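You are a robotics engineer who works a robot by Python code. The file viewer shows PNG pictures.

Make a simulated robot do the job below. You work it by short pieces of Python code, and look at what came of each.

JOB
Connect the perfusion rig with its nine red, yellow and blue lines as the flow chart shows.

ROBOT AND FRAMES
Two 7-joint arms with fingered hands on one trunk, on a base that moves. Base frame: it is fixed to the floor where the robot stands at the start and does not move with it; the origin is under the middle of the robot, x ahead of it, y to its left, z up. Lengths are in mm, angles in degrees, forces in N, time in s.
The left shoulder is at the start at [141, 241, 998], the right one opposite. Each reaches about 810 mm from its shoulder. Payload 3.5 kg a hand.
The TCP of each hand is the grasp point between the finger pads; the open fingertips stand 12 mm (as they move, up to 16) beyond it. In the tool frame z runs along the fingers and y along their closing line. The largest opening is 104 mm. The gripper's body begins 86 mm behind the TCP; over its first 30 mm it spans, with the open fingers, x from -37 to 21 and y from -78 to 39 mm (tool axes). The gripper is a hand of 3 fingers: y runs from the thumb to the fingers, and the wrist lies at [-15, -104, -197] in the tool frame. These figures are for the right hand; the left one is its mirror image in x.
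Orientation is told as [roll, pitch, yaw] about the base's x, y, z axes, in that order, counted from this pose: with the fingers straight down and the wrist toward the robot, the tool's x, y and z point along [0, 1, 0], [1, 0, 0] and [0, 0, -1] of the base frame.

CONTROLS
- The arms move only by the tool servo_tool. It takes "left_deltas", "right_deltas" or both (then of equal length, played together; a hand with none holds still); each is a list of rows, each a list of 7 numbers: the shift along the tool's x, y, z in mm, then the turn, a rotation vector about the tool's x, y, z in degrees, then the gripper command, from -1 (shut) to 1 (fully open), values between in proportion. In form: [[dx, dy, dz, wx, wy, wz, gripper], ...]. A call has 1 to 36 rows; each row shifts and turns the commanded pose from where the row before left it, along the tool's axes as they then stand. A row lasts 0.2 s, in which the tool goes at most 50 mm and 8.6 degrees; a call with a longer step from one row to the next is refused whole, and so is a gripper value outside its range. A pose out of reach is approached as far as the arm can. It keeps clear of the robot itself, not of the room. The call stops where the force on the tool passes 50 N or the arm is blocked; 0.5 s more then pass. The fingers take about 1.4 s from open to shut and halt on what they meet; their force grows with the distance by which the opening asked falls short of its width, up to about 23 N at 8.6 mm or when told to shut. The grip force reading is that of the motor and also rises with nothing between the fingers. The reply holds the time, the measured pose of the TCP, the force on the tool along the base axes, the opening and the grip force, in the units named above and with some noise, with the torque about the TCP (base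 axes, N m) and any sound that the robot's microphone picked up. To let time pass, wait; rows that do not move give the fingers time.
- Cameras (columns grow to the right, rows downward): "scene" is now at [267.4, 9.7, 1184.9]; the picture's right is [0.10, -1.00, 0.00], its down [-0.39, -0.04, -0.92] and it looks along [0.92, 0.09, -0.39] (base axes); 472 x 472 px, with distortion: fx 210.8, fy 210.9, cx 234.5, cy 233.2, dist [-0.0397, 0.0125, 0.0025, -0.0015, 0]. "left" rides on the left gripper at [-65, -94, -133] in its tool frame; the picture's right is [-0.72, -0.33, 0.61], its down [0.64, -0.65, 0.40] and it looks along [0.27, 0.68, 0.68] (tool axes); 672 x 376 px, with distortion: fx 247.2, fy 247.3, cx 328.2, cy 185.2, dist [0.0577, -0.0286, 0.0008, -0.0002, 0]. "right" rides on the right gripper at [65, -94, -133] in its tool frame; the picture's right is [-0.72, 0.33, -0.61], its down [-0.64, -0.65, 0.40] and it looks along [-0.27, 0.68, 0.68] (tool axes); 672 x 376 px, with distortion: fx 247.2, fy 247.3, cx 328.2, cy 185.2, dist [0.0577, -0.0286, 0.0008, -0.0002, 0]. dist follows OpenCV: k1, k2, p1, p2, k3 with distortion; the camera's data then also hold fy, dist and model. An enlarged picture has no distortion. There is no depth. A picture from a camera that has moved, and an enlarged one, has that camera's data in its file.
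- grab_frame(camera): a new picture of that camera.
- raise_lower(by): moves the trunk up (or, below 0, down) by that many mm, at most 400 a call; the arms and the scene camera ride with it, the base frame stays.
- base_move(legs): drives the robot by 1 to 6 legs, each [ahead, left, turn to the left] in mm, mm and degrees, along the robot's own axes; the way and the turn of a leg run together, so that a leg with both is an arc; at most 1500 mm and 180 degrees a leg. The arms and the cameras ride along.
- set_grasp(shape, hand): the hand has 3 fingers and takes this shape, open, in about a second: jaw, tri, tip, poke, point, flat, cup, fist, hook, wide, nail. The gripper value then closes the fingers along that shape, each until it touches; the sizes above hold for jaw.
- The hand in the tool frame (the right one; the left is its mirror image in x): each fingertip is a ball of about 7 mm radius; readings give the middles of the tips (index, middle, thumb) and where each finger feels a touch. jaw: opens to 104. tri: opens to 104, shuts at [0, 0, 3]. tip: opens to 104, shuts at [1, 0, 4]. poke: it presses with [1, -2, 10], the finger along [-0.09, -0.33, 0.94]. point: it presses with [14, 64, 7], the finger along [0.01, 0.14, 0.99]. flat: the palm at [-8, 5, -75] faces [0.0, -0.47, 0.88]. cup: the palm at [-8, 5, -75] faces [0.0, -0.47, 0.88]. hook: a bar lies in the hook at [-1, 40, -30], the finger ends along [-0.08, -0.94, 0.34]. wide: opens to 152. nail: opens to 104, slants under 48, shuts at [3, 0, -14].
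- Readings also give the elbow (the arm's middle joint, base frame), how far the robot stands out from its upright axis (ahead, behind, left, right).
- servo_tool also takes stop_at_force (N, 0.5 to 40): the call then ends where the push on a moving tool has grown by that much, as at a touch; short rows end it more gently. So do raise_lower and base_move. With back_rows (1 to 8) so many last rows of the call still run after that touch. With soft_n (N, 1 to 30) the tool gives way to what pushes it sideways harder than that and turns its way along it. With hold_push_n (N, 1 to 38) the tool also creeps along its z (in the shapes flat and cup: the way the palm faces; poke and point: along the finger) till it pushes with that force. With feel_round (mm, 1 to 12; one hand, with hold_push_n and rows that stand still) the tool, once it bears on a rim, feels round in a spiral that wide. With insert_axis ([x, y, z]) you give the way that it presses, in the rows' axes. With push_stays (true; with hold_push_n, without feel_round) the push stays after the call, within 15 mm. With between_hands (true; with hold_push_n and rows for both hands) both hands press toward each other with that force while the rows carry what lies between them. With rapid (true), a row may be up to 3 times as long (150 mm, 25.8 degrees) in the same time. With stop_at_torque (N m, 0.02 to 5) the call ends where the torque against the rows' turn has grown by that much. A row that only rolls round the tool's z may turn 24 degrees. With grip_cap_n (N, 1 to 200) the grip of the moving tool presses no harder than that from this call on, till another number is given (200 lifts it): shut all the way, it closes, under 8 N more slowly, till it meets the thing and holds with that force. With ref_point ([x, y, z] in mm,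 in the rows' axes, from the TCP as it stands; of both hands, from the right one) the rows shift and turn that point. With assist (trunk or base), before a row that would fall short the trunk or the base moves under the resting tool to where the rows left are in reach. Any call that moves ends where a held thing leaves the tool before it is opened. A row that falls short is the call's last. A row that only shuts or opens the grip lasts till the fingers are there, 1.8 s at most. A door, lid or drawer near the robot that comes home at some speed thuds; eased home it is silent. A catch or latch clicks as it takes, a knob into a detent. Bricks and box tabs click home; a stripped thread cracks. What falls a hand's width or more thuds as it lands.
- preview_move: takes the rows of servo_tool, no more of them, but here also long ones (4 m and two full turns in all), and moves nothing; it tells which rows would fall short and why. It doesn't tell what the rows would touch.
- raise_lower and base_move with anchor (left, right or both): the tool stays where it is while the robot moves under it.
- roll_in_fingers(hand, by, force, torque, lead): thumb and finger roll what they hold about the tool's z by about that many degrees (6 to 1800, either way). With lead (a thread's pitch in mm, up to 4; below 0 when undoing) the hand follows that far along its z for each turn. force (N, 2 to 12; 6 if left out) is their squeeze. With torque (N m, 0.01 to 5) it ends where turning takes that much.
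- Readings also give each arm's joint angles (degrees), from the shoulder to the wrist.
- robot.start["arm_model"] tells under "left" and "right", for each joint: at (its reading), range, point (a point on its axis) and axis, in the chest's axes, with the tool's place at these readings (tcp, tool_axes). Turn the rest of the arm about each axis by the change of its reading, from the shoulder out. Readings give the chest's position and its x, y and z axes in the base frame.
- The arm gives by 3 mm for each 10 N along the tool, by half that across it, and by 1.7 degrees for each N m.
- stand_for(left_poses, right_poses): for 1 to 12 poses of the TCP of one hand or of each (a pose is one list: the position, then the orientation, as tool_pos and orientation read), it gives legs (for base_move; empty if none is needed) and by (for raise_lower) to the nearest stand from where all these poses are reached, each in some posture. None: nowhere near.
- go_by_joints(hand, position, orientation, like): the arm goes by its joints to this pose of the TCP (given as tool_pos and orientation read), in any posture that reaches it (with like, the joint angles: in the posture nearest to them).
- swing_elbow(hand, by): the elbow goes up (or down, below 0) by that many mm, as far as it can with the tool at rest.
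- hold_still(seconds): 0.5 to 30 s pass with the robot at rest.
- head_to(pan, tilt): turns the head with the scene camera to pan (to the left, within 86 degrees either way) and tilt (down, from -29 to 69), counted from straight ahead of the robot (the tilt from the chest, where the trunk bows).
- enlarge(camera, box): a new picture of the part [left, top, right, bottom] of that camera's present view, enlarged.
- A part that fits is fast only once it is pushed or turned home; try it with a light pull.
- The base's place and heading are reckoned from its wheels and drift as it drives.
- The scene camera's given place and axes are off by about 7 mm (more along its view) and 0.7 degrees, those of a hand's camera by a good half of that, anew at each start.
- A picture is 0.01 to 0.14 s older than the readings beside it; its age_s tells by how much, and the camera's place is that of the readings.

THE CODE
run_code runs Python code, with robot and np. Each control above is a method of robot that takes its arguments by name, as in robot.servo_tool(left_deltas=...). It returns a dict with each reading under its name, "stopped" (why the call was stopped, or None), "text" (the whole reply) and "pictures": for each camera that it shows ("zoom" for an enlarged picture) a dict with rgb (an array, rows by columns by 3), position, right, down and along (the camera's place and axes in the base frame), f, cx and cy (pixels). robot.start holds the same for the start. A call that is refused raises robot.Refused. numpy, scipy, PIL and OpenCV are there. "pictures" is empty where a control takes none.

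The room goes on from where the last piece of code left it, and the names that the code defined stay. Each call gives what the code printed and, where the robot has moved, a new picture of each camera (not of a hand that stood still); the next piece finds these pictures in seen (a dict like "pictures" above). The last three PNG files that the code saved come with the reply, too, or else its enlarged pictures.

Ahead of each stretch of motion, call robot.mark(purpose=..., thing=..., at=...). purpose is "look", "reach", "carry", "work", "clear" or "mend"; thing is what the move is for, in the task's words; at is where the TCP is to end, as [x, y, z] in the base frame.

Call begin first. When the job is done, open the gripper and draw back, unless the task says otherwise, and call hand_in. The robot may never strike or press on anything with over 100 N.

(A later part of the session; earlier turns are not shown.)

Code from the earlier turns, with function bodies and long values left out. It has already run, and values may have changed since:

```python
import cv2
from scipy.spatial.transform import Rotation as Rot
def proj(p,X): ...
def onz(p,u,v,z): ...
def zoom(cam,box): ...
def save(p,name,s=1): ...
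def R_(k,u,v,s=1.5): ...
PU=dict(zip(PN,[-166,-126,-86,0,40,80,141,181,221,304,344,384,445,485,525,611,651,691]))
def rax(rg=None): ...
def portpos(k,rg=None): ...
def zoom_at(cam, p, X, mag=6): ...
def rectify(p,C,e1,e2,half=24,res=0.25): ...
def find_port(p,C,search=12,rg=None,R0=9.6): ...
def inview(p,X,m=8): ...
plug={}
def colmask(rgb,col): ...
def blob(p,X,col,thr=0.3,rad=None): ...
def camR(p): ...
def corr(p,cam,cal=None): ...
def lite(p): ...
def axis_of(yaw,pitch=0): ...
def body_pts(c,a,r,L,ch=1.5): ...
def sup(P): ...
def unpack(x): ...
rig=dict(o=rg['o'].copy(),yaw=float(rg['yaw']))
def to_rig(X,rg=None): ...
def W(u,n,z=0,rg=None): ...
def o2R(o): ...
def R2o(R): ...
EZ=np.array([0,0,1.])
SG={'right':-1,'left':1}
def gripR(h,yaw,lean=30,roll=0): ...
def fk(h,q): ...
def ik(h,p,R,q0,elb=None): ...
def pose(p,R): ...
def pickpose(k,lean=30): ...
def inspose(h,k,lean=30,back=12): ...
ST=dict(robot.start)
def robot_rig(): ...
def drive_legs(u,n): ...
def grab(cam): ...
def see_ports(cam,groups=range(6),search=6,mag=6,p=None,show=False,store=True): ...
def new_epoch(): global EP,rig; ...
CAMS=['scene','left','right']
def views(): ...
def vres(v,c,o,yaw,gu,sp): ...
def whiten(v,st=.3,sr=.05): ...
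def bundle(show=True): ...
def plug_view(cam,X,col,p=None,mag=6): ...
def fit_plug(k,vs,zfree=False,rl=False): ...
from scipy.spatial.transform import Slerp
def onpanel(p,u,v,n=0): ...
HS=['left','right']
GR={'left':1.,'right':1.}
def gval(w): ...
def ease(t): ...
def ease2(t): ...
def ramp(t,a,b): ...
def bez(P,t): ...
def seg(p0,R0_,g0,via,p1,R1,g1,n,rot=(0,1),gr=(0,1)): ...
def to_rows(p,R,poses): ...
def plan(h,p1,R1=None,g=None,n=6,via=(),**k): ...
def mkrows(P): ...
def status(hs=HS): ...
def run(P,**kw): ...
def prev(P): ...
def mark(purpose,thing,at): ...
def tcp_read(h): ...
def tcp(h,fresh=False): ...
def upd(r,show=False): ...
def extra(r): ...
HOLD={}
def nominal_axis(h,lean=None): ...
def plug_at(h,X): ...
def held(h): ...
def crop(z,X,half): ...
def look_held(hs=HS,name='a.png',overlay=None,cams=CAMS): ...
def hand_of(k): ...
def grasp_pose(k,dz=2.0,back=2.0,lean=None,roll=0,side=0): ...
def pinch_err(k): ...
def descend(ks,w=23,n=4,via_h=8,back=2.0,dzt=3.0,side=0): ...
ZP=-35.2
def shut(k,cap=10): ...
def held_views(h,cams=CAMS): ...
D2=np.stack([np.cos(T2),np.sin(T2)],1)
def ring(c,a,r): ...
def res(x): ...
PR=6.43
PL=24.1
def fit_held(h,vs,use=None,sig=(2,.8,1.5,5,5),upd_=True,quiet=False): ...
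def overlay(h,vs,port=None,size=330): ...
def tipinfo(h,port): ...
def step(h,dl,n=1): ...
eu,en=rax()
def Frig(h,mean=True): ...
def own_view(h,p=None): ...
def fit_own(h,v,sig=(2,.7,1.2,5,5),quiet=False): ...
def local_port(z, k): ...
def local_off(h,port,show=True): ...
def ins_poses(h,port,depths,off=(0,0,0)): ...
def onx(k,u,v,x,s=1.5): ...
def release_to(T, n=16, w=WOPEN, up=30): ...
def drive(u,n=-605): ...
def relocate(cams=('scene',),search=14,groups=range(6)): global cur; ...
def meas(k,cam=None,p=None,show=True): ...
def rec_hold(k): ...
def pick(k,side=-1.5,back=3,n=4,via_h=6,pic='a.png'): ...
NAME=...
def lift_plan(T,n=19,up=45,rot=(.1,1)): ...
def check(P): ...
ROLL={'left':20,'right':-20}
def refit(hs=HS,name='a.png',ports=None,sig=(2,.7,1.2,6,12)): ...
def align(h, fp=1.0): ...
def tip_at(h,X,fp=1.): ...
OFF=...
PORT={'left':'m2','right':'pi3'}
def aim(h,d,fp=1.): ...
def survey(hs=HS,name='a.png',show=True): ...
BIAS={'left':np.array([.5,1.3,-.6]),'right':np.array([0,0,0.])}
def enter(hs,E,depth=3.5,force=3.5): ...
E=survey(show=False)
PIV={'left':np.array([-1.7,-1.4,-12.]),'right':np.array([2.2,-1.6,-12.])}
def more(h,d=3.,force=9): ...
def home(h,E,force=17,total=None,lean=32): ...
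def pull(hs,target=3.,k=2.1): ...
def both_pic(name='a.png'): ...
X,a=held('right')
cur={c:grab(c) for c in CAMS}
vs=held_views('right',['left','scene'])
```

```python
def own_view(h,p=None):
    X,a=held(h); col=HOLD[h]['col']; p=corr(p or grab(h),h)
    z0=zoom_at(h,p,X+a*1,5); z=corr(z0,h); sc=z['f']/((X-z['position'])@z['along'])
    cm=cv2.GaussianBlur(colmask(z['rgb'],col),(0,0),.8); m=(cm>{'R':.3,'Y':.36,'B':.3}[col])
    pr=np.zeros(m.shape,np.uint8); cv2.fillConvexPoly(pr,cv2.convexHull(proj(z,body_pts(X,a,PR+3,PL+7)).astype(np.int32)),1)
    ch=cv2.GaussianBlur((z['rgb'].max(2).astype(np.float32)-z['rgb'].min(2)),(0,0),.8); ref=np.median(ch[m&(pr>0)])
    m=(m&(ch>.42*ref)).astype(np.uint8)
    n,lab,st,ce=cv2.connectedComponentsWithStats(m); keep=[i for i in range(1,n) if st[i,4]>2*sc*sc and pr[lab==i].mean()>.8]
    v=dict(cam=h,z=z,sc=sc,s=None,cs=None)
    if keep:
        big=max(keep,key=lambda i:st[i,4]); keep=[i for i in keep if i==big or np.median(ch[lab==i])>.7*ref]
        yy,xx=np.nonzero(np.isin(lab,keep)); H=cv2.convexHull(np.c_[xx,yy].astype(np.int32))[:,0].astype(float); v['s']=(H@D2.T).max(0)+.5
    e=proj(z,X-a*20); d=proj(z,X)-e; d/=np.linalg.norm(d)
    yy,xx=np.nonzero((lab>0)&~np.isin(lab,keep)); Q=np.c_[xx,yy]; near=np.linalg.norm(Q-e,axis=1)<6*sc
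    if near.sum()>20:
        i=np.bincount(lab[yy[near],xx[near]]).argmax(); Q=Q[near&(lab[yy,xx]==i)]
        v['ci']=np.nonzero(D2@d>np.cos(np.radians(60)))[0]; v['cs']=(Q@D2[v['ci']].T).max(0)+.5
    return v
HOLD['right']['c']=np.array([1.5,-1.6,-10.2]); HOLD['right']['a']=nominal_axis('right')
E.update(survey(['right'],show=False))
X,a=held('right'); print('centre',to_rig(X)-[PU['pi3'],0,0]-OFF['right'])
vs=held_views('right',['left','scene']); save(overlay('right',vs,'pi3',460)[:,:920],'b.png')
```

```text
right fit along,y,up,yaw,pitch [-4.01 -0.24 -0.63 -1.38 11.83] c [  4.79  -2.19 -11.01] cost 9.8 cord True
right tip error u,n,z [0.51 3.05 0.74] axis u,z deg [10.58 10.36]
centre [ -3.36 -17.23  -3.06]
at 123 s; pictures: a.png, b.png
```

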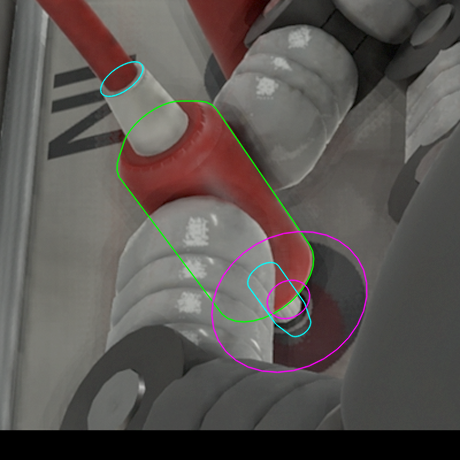

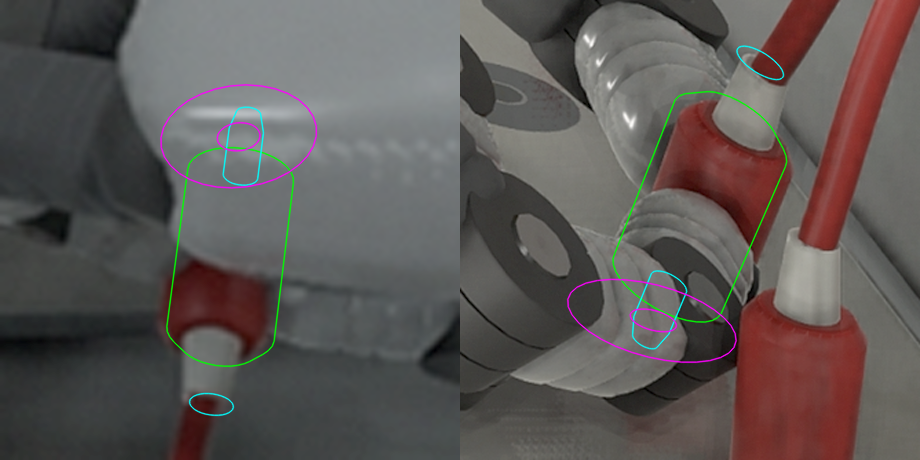

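```python
mark('mend','right plug of the second red line',tcp('right')[0])
p,R=tcp('right')
r=run({'right':[(p-en*3+eu*.6+EZ*.7,R,-1),(p-en*5.5+eu*1.8+EZ*2,R,-1),(p-en*5.5+eu*1.8+EZ*2,R,-1)]}); print(Frig('right'))
E.update(survey(['right'],show=False))
X,a=held('right'); print('centre',to_rig(X)-[PU['pi3'],0,0]-OFF['right'])
```

```text
> left_touch: [[-1.7, 4.4, -10.0], -, [1.7, -7.0, -10.3]]
  > right_touch: [[0.7, 5.0, -9.4], -, [2.9, -7.1, -10.1]]
[-5.13 -6.28 -5.2 ]
right fit along,y,up,yaw,pitch [-3.04  0.01 -0.7  -0.16  4.09] c [  3.98  -1.74 -10.47] cost 7.9 cord True
right tip error u,n,z [-0.16  4.39  0.53] axis u,z deg [7.29 3.76]
centre [ -2.83 -16.4   -0.85]
at 124 s; pictures: scene, a.png
```

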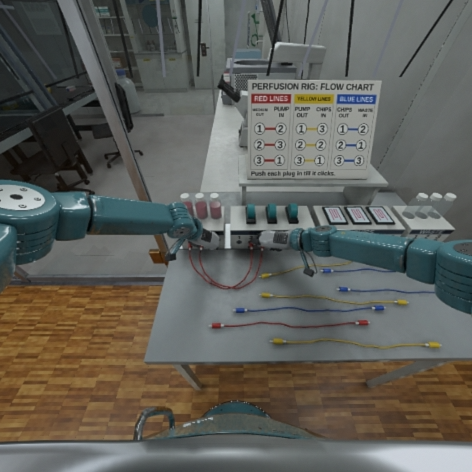

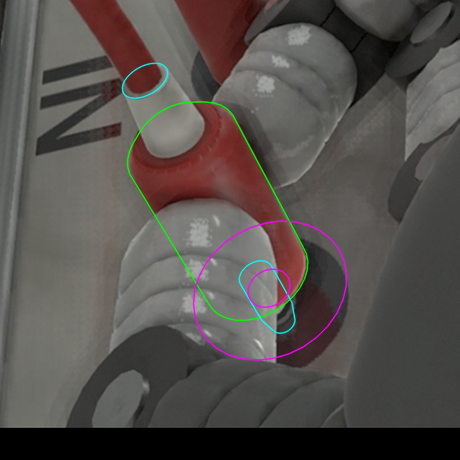

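```python
print(ST['text'])
p,R=tcp('right'); F=np.array(ST['right_wrist_force']); T=np.array(ST['right_ft_torque'])*1000
r0=np.cross(F,T)/(F@F); print('line of force passes (tool)',R.T@r0,'dir',R.T@F/np.linalg.norm(F),'rig',to_rig(p+r0))
save(zoom('left',[130,0,290,130]),'a.png',1.5); save(zoom_at('scene',corr(grab('scene'),'scene'),W(140,-60,40),3),'b.png',2)
```

```text
t: 124.3
left_tool_pos: [772.7, 434.1, 882.0]
left_orientation: [30.5, 20.4, -59.4]
left_wrist_force: [0.0, 1.9, -2.5]
left_ft_torque: [-0.01, 0.0, 0.03]
left_grip_width: 4.8
left_grasp_force: 22.8
left_shape: nail
left_fingertips: [[-4.0, 8.7, -13.1], [9.0, -1.8, -59.3], [0.2, -12.1, -15.7]]
left_touch: [[-1.7, 4.4, -10.0], -, [1.7, -7.0, -10.3]]
left_joint angles: [88.8, 17.4, -122.3, 70.3, 74.0, -28.8, -27.8]
left_elbow: [459.7, 509.6, 1235.6]
right_tool_pos: [854.2, 248.0, 883.2]
right_orientation: [-29.8, -19.0, 107.5]
right_wrist_force: [-7.8, 2.2, -5.2]
right_ft_torque: [-0.02, 0.01, 0.02]
right_grip_width: 5.8
right_grasp_force: 22.6
right_shape: nail
right_fingertips: [[3.4, 8.4, -13.7], [-7.7, -2.2, -58.5], [3.8, -11.9, -14.7]]
right_touch: [[0.7, 5.0, -9.4], -, [2.9, -7.1, -10.1]]
right_joint angles: [70.5, 29.9, -102.5, 64.7, -2.8, 16.1, 42.3]
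right_elbow: [687.4, -124.6, 1164.1]
right joints allow a turn about the tool's z of: [90.0, -250.0]
trunk travel left (down, up): [-376.0, 378.0]
robot x, y, heading: [271.4, 93.1, 23.2]
stands out: [608.0, 240.0, 386.0, 437.0]
chest position: [295.5, 104.6, 1282.2]
chest axes: [[0.9167, 0.3926, -0.0746], [-0.3937, 0.9192, -0.0007], [0.0683, 0.03, 0.9972]]
head pan, tilt: [0.0, 46.1]
line of force passes (tool) [-1.03  2.11  1.89] dir [0.94 0.26 0.22] rig [73.68 -4.41 -7.77]
at 124 s; pictures: a.png, b.png
```

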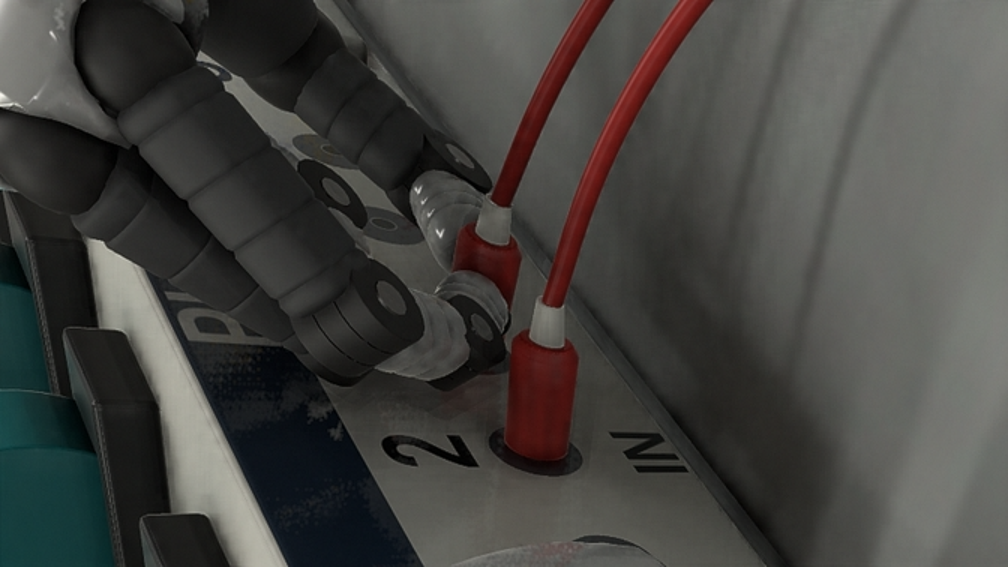

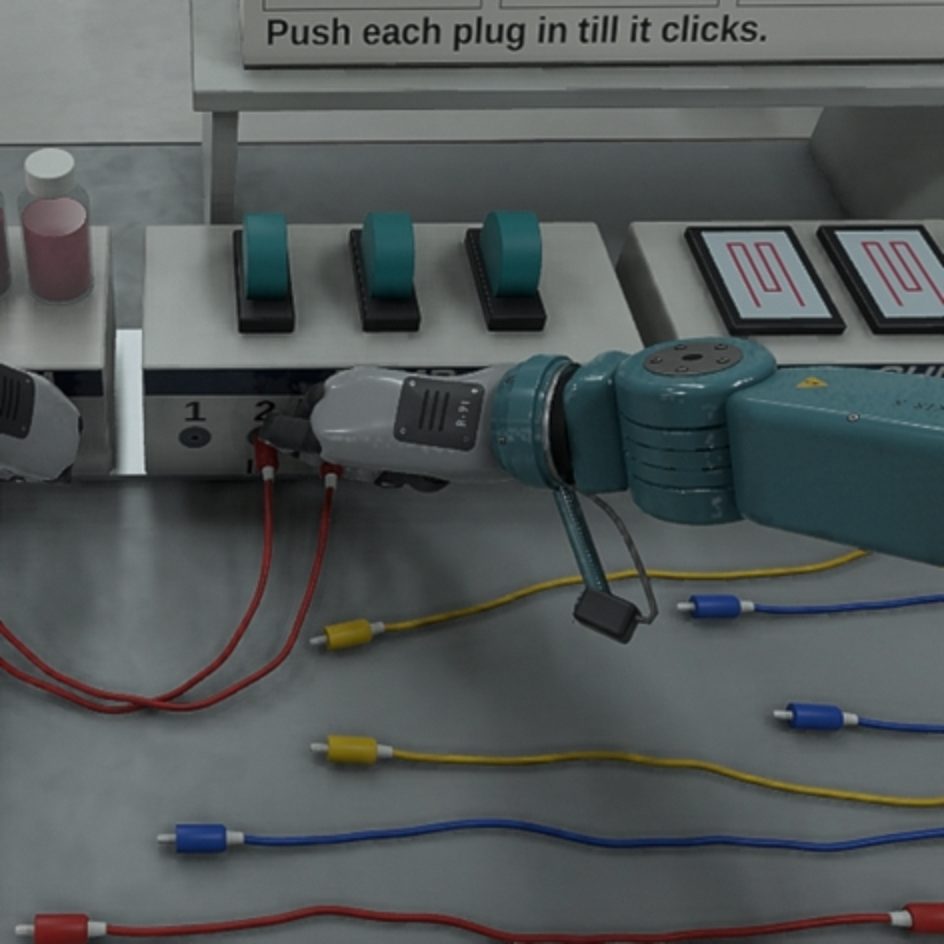

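```python
def square(h,gain=1.,k=4.,adv=0.):
    p,R=tcp(h); X,a=held(h); F=Frig(h); T=X+a*19; v=np.cross(a,en); Q=Rot.from_rotvec(v*gain)
    sh=(F[0]*eu+F[2]*EZ)/k+en*adv; out=[]
    for s in (.5,1):
        M=Rot.from_rotvec(v*gain*s).as_matrix(); out.append((T+M@(p-T)+sh*s,M@R,-1))
    return out
r=run({'right':square('right',adv=-.5)}); print(Frig('right'))
E.update(survey(['right'],show=False))
X,a=held('right'); print('centre',to_rig(X)-[PU['pi3'],0,0]-OFF['right'],'lean',np.degrees(np.arcsin(tcp('right')[1][:,2]@en)))
```

```text
> left_touch: [[-0.1, 3.8, -7.6], -, [1.8, -6.9, -10.2]]
  > right_touch: [[-0.4, 5.0, -8.9], -, [1.6, -6.6, -10.2]]
[-4.35 -6.5  -3.1 ]
right fit along,y,up,yaw,pitch [-2.15 -0.5  -1.02  1.76  5.09] c [ 3.37 -1.25 -9.74] cost 8.7 cord True
right tip error u,n,z [-0.55  5.57  0.17] axis u,z deg [-1.34  1.38]
centre [ -0.06 -15.42  -0.34] lean 25.78955172459121
at 125 s; pictures: scene, right, a.png
```

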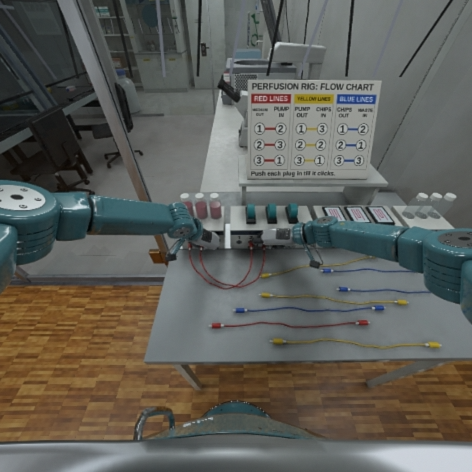

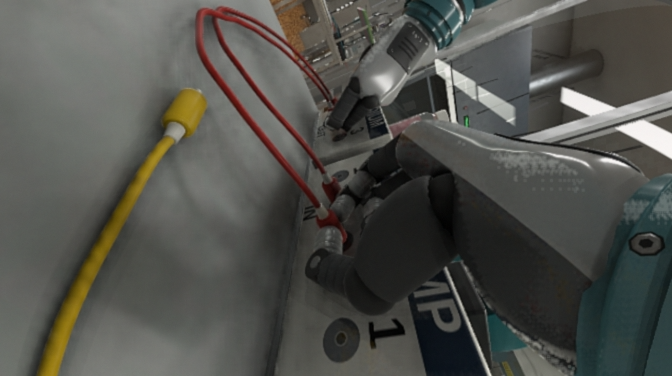

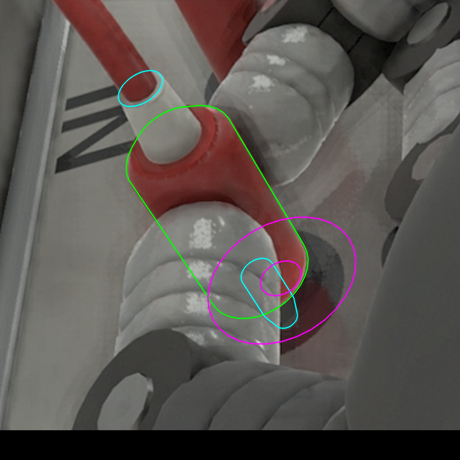

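```python
def push(h,D,force,k=2.6,n=5):
    p,R=tcp(h); F=Frig(h); lat=(F[0]*eu+F[2]*EZ)/k
    r=run({h:[(p+lat*min(1,2*i/n)+en*D*i/n,R,-1) for i in range(1,n+1)]},stop_at_force=force); p,R=tcp(h)
    print(h,'F',Frig(h),'pinch',to_rig(p+R@PIV[h])-[PU[PORT[h]],0,0]-OFF[h],'gf',ST[h+'_grasp_force']); return r
mark('work','right plug of the second red line into PUMP IN 3',tcp('right')[0]+en*4)
r=push('right',6.5,12); both_pic()
```

```text
> left_touch: [[-0.1, 4.3, -8.2], -, [1.7, -6.6, -11.0]]
  > right_touch: [[0.1, 5.0, -9.7], [-18.2, 23.2, -27.7], [1.3, -7.2, -10.3]]
  > heard: snap
right F [-1.89 -9.87 -0.9 ] pinch [ -1.21 -10.09   1.47] gf 22.5
at 127 s; pictures: scene, right, a.png
```

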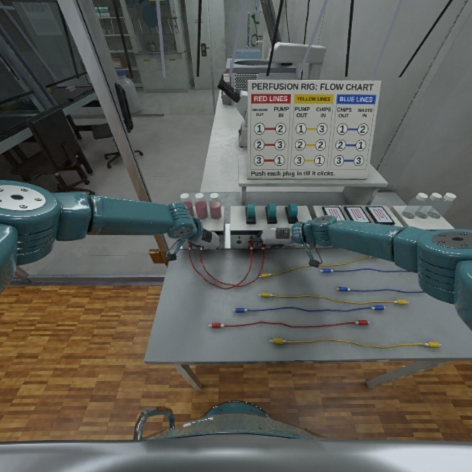

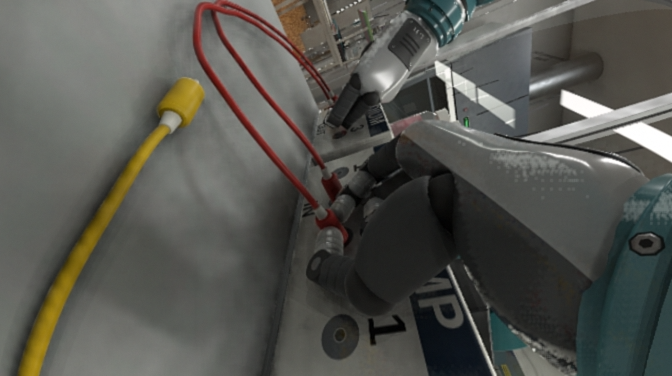

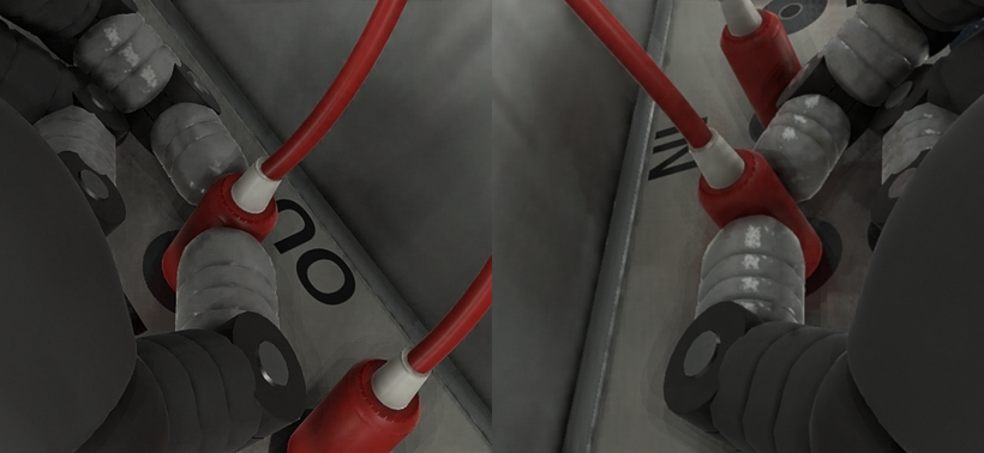

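```python
pull(['right'])
plug.pop('R2l_',None)
plug['B1r']['r']=np.array([680,-90,ZP]); plug['B1l']=dict(r=np.array([284.2,-95.3,ZP]),yaw=90.)
def leave(kl,kr,BU,done,dz=75,n=20):
    tl,Rl=grasp_pose(kl,dz=dz,back=4); tr,Rr_=grasp_pose(kr,dz=dz,back=4); tl-=eu*BU; tr-=eu*BU
    mark('clear',NAME[done],tr)
    P=release_to({'left':(tl,Rl,[]),'right':(tr,Rr_,[])},n=n)
    return P
BU=520-robot_rig()[0]
P=leave('B1l','B1r',BU,'R2'); status(); both_pic()
for a,b in list(zip(P['left'],P['right']))[:12:2]: print(to_rig(a[0]),to_rig(b[0]))
print(check(P))
```

```text
> left_mean force: [0.8, 2.64, -1.21]
  > left_touch: [[-0.3, 3.9, -8.9], -, [2.9, -7.2, -10.0]]
  > right_mean force: [-1.1, 2.2, -2.4]
  > right_touch: [[1.3, 4.6, -8.8], -, [-0.4, -7.4, -10.5]]
right pull [-2.46 -0.13 -2.4 ] pinch [  0.5  -10.28   1.59]
  > left_mean force: [0.19, 0.61, -0.17]
  > right_mean force: [-0.79, 0.56, -0.82]
left rig [-127.7   -10.82   -8.43] F [0.25 0.33 0.3 ] w 20.9 gf 0.1 tips [[-3.4, 16.6, -13.4], [8.8, -3.6, -47.9], [-2.1, -18.1, -14.8]] q [89, 17, -122, 71, 74, -29, -28]
right rig [77.83 -4.47 -6.51] F [-0.13 -0.05 -0.4 ] w 19.7 gf 0.1 tips [[2.4, 17.0, -13.1], [-8.4, -2.8, -49.7], [1.9, -18.4, -14.1]] q [74, 25, -108, 53, -4, 31, 46]
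[-126.1   -12.95   -4.75] [78.76 -5.87 -3.85]
[-122.4   -19.78    6.21] [ 81.59 -10.11   3.94]
[-124.56  -31.13   19.77] [ 86.01 -16.41  13.86]
[-138.88  -44.12   28.61] [ 92.65 -25.19  23.84]
[-159.01  -55.64   32.29] [101.75 -36.35  31.32]
[-180.92  -65.85   33.27] [112.39 -48.7   34.98]
spread 406 204 max turn 7.1 ['every row is in reach']
True
at 129 s; pictures: scene, right, left, a.png
```

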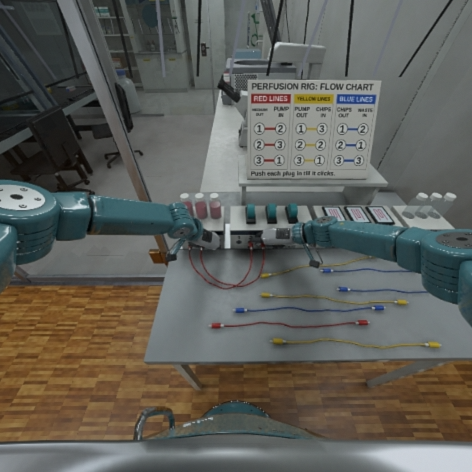

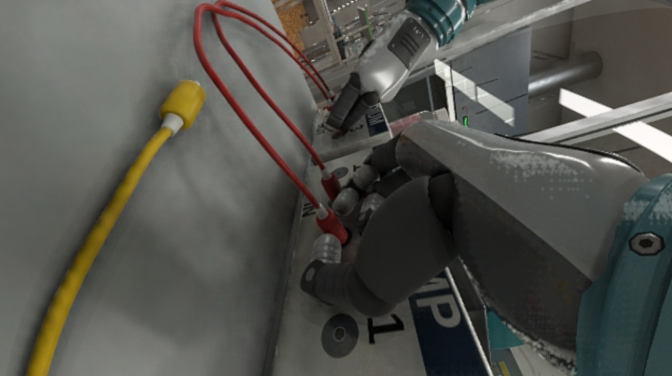

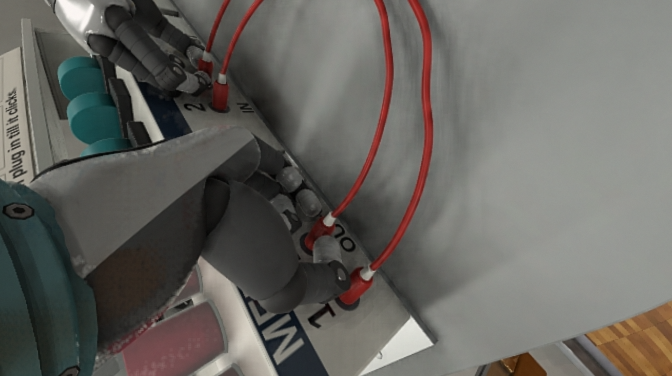

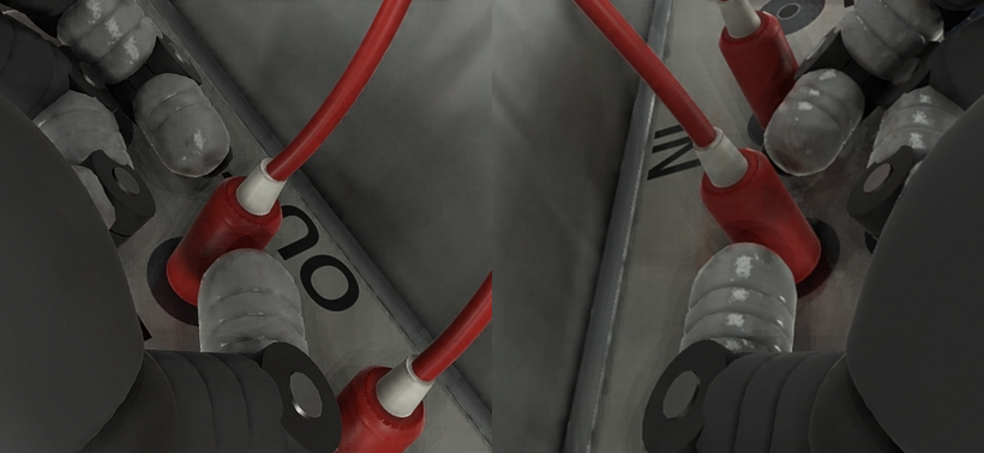

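```python
def swing_out(kl,kr,BU,dz=75,n=20,up=30,rot=(.17,1)):
    P={}
    for h,k in (('left',kl),('right',kr)):
        t,Rt=grasp_pose(k,dz=dz,back=4); t=t-eu*BU; p,R=tcp(h); u_=R@np.array([0,0,-1.])
        m=to_rig((p+t)/2); via=W(m[0],min(to_rig(t)[1]-15,-115),max(to_rig(t)[2],30))
        P[h]=plan(h,t,Rt,None,n,via=[p+u_*up,p+u_*up*2.2,via],rot=rot)
    return P
P=swing_out('B1l','B1r',BU)
if check(P):
    r=run(P); mark('reach','plugs of the first blue line',grasp_pose('B1r')[0])
    drive(520,-605); relocate(); status()
    for k in ['B1l','B1r','B2l','B2r']: meas(k)
```

```text
spread 406 204 max turn 7.1 ['every row is in reach']
robot at [ 525.92 -605.23   -1.38]
scene {'ci2': [6.1, -2.2], 'ci3': [5.7, -2.0], 'co1': [5.5, -1.5], 'co2': [5.5, -1.2], 'co3': [5.4, -1.0]}
rig {'o': array([836.94, 315.96, 891.63]), 'yaw': 23.133027537007965} chi2 0.12 robot [ 524.25 -605.71   -1.03]
left rig [289.98 -97.47  28.37] F [-0.51  0.33  0.2 ] w 20.3 gf 0.1 tips [[-3.4, 16.6, -13.4], [9.2, -3.5, -46.7], [-2.1, -18.1, -14.8]] q [81, 35, -108, 102, 29, -86, 73]
right rig [694.89 -97.79  27.46] F [-0.31 -0.74  0.  ] w 19.8 gf 0.1 tips [[2.7, 17.3, -13.2], [-9.3, -2.5, -47.9], [1.9, -18.4, -14.1]] q [85, 20, -112, 95, 35, -87, 78]
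B1l left [284.38 -96.37  88.71] was [284.2 -95.3] 90.0 err 0.14
B1r right [678.05 -94.42 -88.65] was [680. -90.] -88.8 err 0.13
B2l left [ 315.17 -162.5    85.51] was [ 302.28 -170.15] 88.2 err 0.23
B2r right [ 708.17 -168.08  -90.14] was [ 694.07 -176.32] -90.0 err 0.24
at 137 s; pictures: scene, right, left, 677_zoom.png, 679_zoom.png, 681_zoom.png
```

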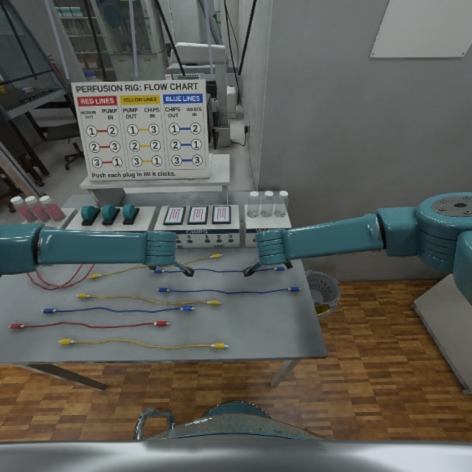

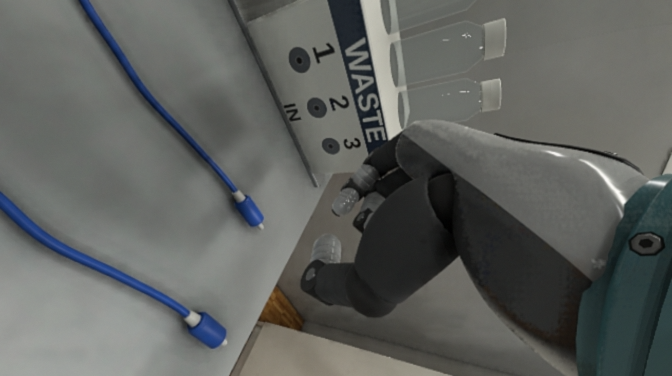

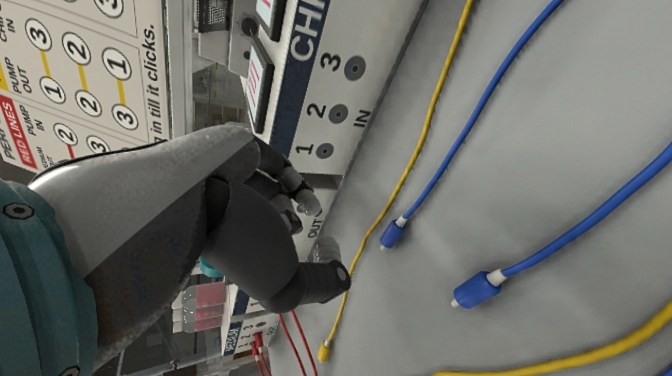

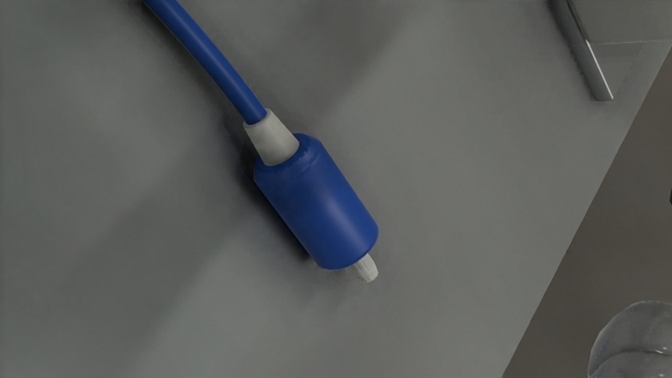

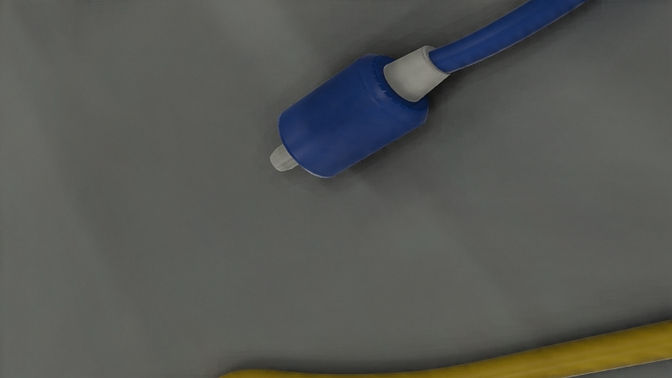

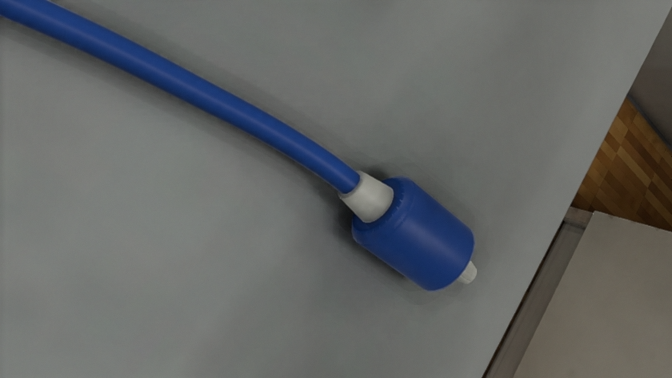

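```python
def topview(p,u0,u1,n0,n1,res=.25,z=-39.5,grid=20):
    U,N=np.meshgrid(np.arange(u0,u1,res),np.arange(n1,n0,-res)); X=rig['o']+U[...,None]*eu+N[...,None]*en+z*EZ
    uv=proj(p,X.reshape(-1,3)).reshape(*U.shape,2).astype(np.float32); im=cv2.remap(p['rgb'],uv[...,0],uv[...,1],cv2.INTER_CUBIC)
    im=np.clip(255*(im/255.)**.75,0,255).astype(np.uint8)
    for u in range(int(np.ceil(u0/grid)*grid),int(u1),grid):
        j=int((u-u0)/res); cv2.putText(im,str(u),(j-12,12),0,.38,(255,255,255))
        for n in range(int(np.ceil(n0/grid)*grid),int(n1),grid): cv2.circle(im,(j,int((n1-n)/res)),1,(255,255,255),-1)
    for n in range(int(np.ceil(n0/grid)*grid),int(n1),grid): cv2.putText(im,str(n),(2,int((n1-n)/res)+4),0,.38,(255,255,255))
    return im
z=corr(zoom_at('left',corr(cur['left'],'left'),W(300,-105,ZP),1.7),'left')
save(topview(z,230,420,-180,-40,.2),'a.png')
```

```text
at 137 s; pictures: a.png
```

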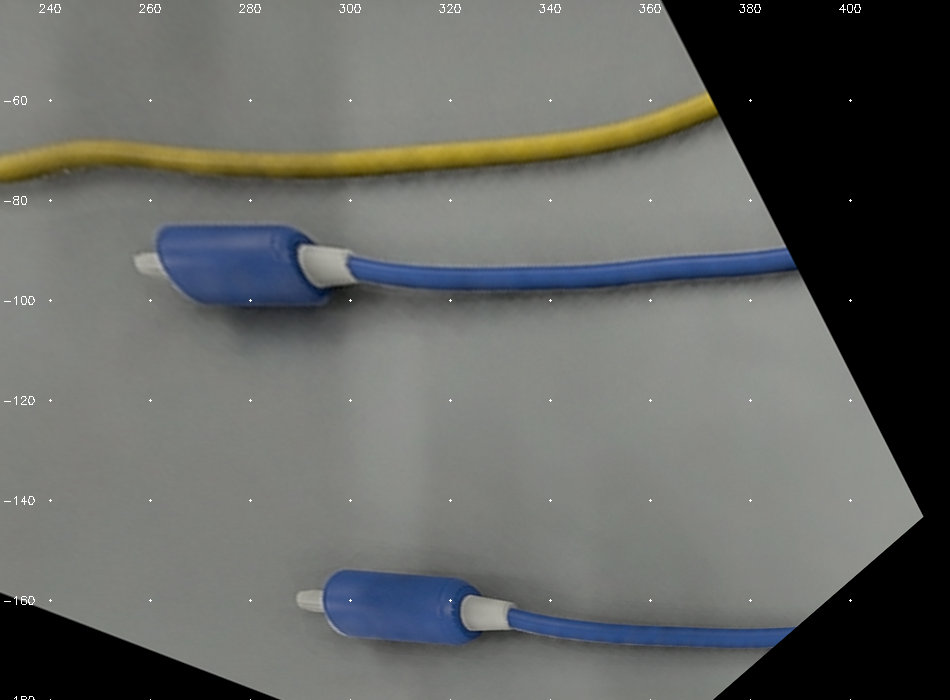

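```python
def hover(ks,dz=22,n=5,back=4,side=-1):
    P={}
    for k in ks:
        t,R=grasp_pose(k,dz=dz,back=back,side=side); P[hand_of(k)]=plan(hand_of(k),t,R,None,n,via=[t+EZ*18])
    r=run(P)
    for k in ks: meas(k); print('  pinch',pinch_err(k))
mark('reach','plugs of the first blue line',grasp_pose('B1l')[0])
hover(['B1l','B1r'])
g=GR['left']; R=grasp_pose('B1l')[1]
poses=[(grasp_pose('B1l',dz=dz,back=4,side=s)[0],R,g) for dz,s in [(16,-1.5),(10.5,-2),(7.5,-4),(7,-9),(7,-14),(6.5,-18),(4.5,-19),(2,-19),(-1,-19)]]
r=run({'left':poses},stop_at_force=3); status(['left']); print(pinch_err('B1l'))
plug['B1l']['r'][1]-=14
meas('B1l'); print(pinch_err('B1l'))
save(zoom('left',[250,150,400,310]),'a.png',1.4)
```

```text
B1l left [283.94 -95.61  87.94] was [284.38 -96.37] 88.7 err 0.19
  pinch [-3.36 -0.05 22.32]
B1r right [679.25 -94.17 -87.8 ] was [678.05 -94.42] -88.6 err 0.15
  pinch [-4.27  0.16 22.64]
STOPPED: stopped in row 9 (left hand): the force on the tool changed by as much as was asked; the commanded pose now lies on the row's line, as far along as the tool got
  > left_touch: [[-5.9, 13.3, -7.5], -, -]
left rig [ 278.41 -114.16  -44.36] F [ 1.31 -0.23  2.4 ] w 19.8 gf 0.1 tips [[-3.4, 16.6, -13.4], [9.2, -3.5, -46.7], [-2.7, -18.0, -15.7]] q [73, 34, -111, 96, 21, -80, 77]
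[ -4.25 -19.23   2.2 ]
B1l left [ 283.87 -110.88   88.11] was [ 283.94 -109.61] 87.9 err 0.23
[-3.76 -3.97  2.2 ]
at 141 s; pictures: scene, right, left, a.png
```

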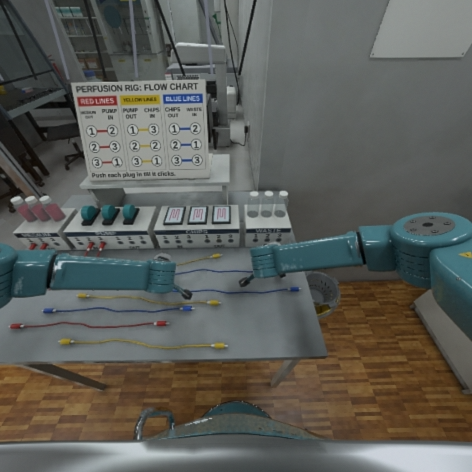

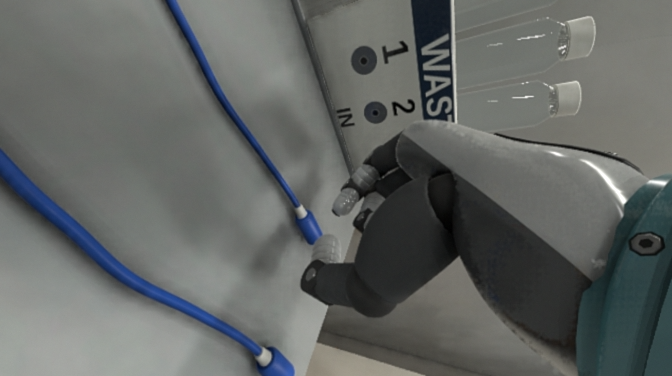

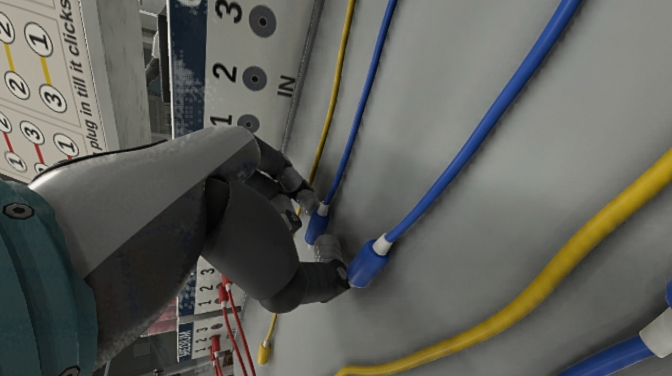

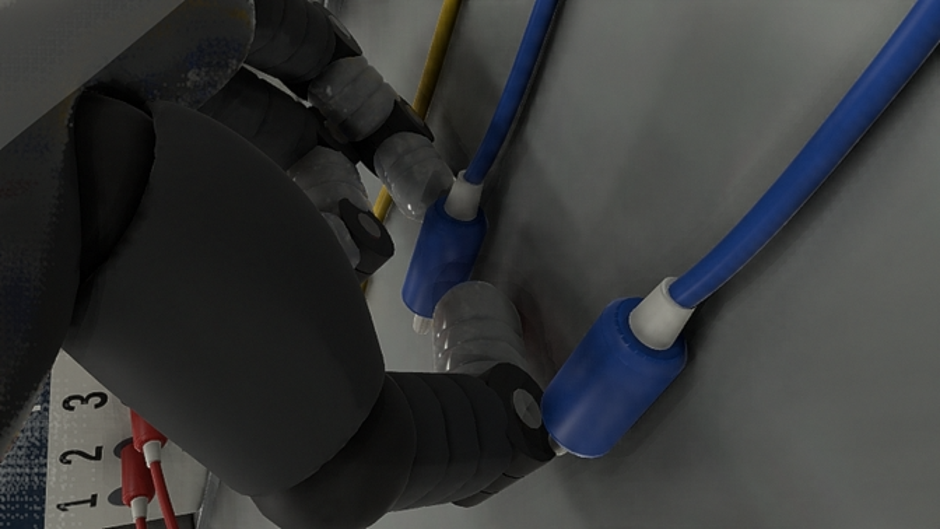

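```python
shut('B1l'); status(['left'])
ok=pick('B1r',side=-.5,back=4,pic='b.png')
def carry(line,pl,pr,roll,n=17,zpk=45,out=-120,d=(-11,-11),du=(0,0),go=True):
    ROLL.update(roll); PORT.update(left=pl,right=pr); OFF.clear(); P={}
    for i,h in enumerate(HS):
        t,Rt=tip_at(h,W(PU[PORT[h]]+du[i],d[i],.5)); p,R=tcp(h); a=to_rig(p); b=to_rig(t)
        via=[p+EZ*50,W(a[0]*.7+b[0]*.3,min(a[1],out*.5+a[1]*.5),zpk+15),W(b[0],min(out,a[1]*.5+b[1]*.5),zpk+10),t-en*30+EZ*3]
        P[h]=plan(h,t,Rt,-1,n,via=via,rot=(.06,.94))
    mark('carry',NAME[line]+' to its ports',t)
    if check(P) and go:
        r=run(P,grip_cap_n=200); status(); return None if r['stopped'] else survey()
    for a,b in list(zip(P['left'],P['right']))[::2]: print(to_rig(a[0]),to_rig(b[0]))
if ok: E=carry('B1','co1','w2',dict(left=0,right=0),n=18)
```

```text
> left_mean force: [0.3, 0.08, 2.04]
  > left_touch: [[-4.4, 4.7, -12.9], -, [-3.4, -8.1, -12.6]]
  > right_mean force: [-0.23, 0.05, 0.06]
left held at [ 0.14 -1.   -9.24] pinch err [-4.61 -5.48  1.76]
left rig [ 279.23 -115.7   -44.82] F [ 0.53 -0.55  4.4 ] w 9.3 gf 5.6 tips [[-2.8, 9.8, -14.6], [7.8, -4.1, -52.6], [-2.7, -13.3, -16.3]] q [73, 34, -111, 96, 20, -80, 78]
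STOPPED: stopped in row 7 (right hand): the force on the tool changed by as much as was asked; the commanded pose now lies on the row's line, as far along as the tool got
  > left_touch: [[-2.7, 4.1, -12.6], -, [-2.2, -8.1, -12.4]]
  > right_touch: [[6.7, 13.4, -7.3], -, -]
pinch [-4.15  0.6   2.37]
  > left_mean force: [-0.18, 0.09, 1.05]
  > left_touch: [[-3.5, 5.2, -11.8], -, [-1.8, -6.9, -11.7]]
  > right_mean force: [0.6, -0.04, 2.62]
  > right_touch: [[4.2, 7.3, -10.4], -, [1.9, -6.7, -12.6]]
right held at [ 1.13 -1.   -9.63] pinch err [-3.83  0.28  1.21]
right rig [684.98 -93.35 -45.09] F [0.1 0.5 2.5] w 10.9 gf 10.1 tips [[3.1, 10.8, -15.3], [-8.4, -2.7, -51.2], [3.0, -11.8, -15.7]] q [75, 15, -114, 82, 28, -80, 79]
spread 405 202 max turn 7.2 ['every row is in reach']
  > left_touch: [[-3.0, 5.2, -11.1], -, [-2.2, -7.9, -11.7]]
  > right_touch: [[3.3, 6.2, -10.6], -, [2.4, -5.5, -11.7]]
left rig [440.2  -27.47  -5.79] F [-1.19 -1.01  0.3 ] w 6.8 gf 10.2 tips [[-2.4, 8.9, -14.1], [7.1, -2.0, -59.1], [-2.5, -12.7, -15.4]] q [94, 20, -138, 73, 30, 6, 28]
right rig [643.6  -25.48  -9.81] F [-0.43 -0.25 -0.2 ] w 7.8 gf 10.5 tips [[2.7, 10.6, -14.0], [-8.8, -2.9, -59.2], [3.0, -11.8, -15.7]] q [93, 21, -138, 71, 21, 11, 34]
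left fit along,y,up,yaw,pitch [-1.74  0.42  0.32 -1.43  9.99] c [ -1.21  -1.48 -10.38] cost 7.6 cord True
right fit along,y,up,yaw,pitch [ 1.54 -0.17  1.21 -2.34 18.78] c [-0.81 -0.77 -9.91] cost 7.0 cord True
    co2 (array([ 0.55, -0.02]), 38, 11.3)
left co1 offset u,n,z [ 0.33 -0.24  0.1 ]
left tip error u,n,z [ -1.89 -12.79   6.09] axis u,z deg [-1.62  9.79]
    w1 (array([ 1.23, -0.8 ]), 45, 21.5)
    w3 (array([ 1.12, -0.63]), 90, 45.0)
right w2 offset u,n,z [ 1.04  0.19 -0.79]
right tip error u,n,z [-0.32 -9.93  6.45] axis u,z deg [ 2.26 17.63]
at 150 s; pictures: scene, right, left, b.png, a.png
```

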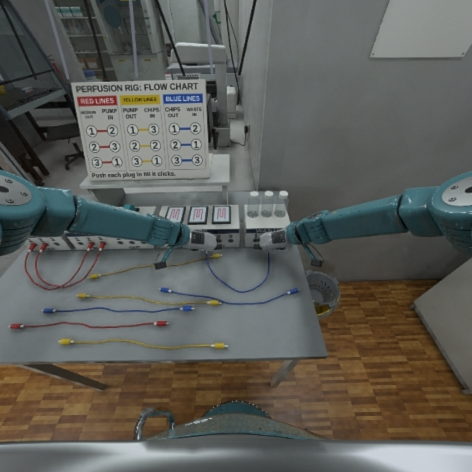

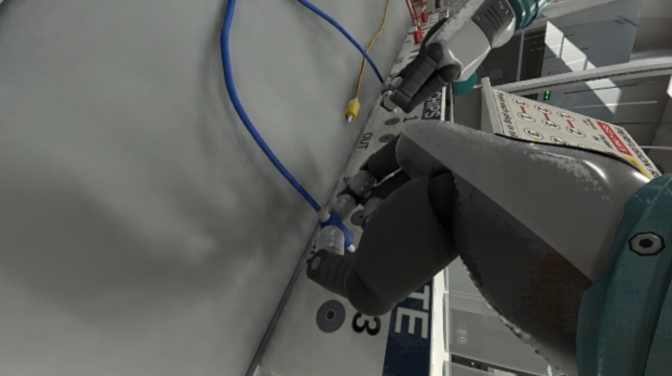

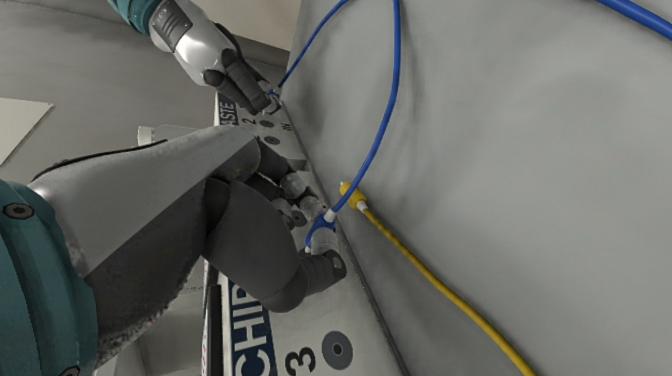

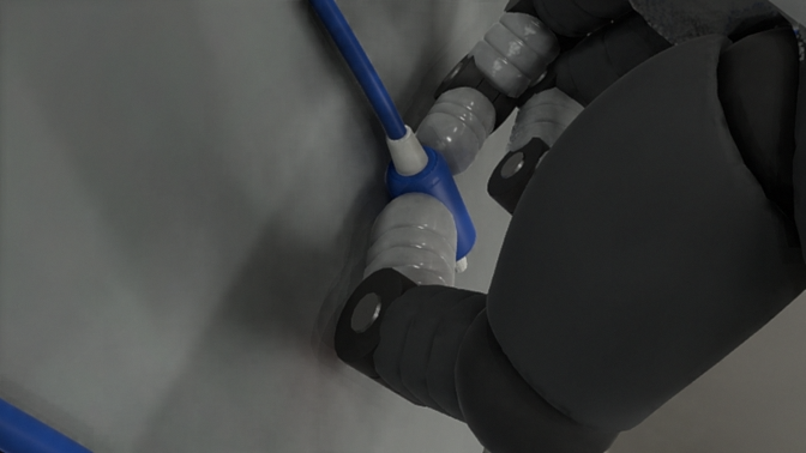

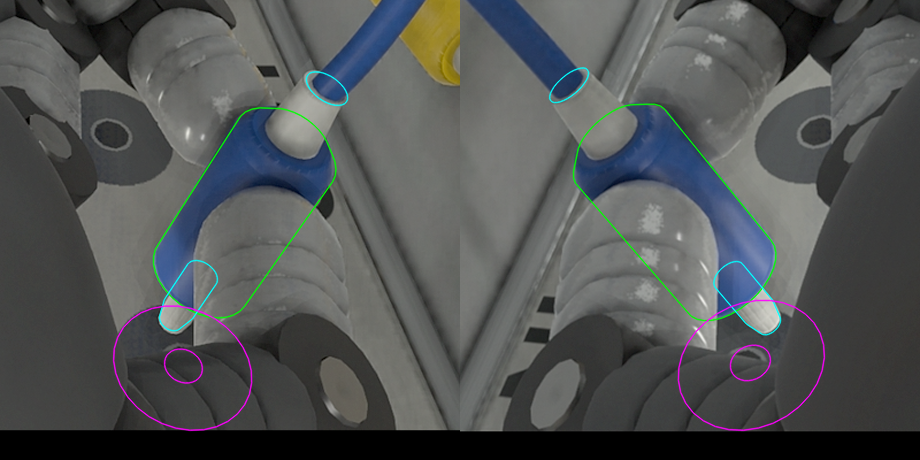

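```python
def near(hs=HS,d=-3.,n=3):
    P={h:plan(h,*aim(h,d,0.),-1,n) for h in hs}
    r=run(P,stop_at_force=3); return survey(hs,show=False)
def enter(hs,E,depth=2.3,force=5,adv=1.7):
    P={}
    for h in hs:
        p,R=tcp(h); X,a=held(h); e=E[h]+BIAS[h]; ax=to_rig(rig['o']+a); L=21+float((HOLD[h]['c']-PIV[h])@HOLD[h]['a'])
        o=p-(e[0]+ax[0]*1.)*eu-(e[2]+ax[2]*1.)*EZ; D=depth-e[1]; sw=(L-1.5)*(ax[0]*eu+ax[2]*EZ)-en*L*(1-ax[1])
        P[h]=[(o+en*D*f,R,-1) for f in (.15,.5,.8,1)]+[(o+en*(D+adv*f)+sw*f,R,-1) for f in (.25,.6,1,1)]
    r=run(P,stop_at_force=force)
    for h in hs: print(h,'F',Frig(h),'gf',ST[h+'_grasp_force'])
    return r
mark('work','first blue line into CHIPS OUT 1 and WASTE IN 2',aim('right',9,0)[0])
E=near()
```

```text
> left_touch: [[-2.7, 4.3, -11.0], -, [-1.9, -7.4, -11.4]]
  > right_touch: [[2.2, 5.3, -10.9], -, [2.0, -5.7, -11.7]]
left fit along,y,up,yaw,pitch [-1.77  0.35  0.43 -2.78 12.08] c [ -1.17  -1.55 -10.49] cost 8.3 cord True
right fit along,y,up,yaw,pitch [ 1.28 -0.36  1.19 -2.95 21.5 ] c [ -0.57  -0.96 -10.01] cost 7.6 cord True
left tip error u,n,z [-0.66 -1.58  1.05] axis u,z deg [-1.47 11.74]
right tip error u,n,z [-1.18 -4.23  1.24] axis u,z deg [ 0.82 19.94]
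at 151 s; pictures: scene, right, left, a.png
```

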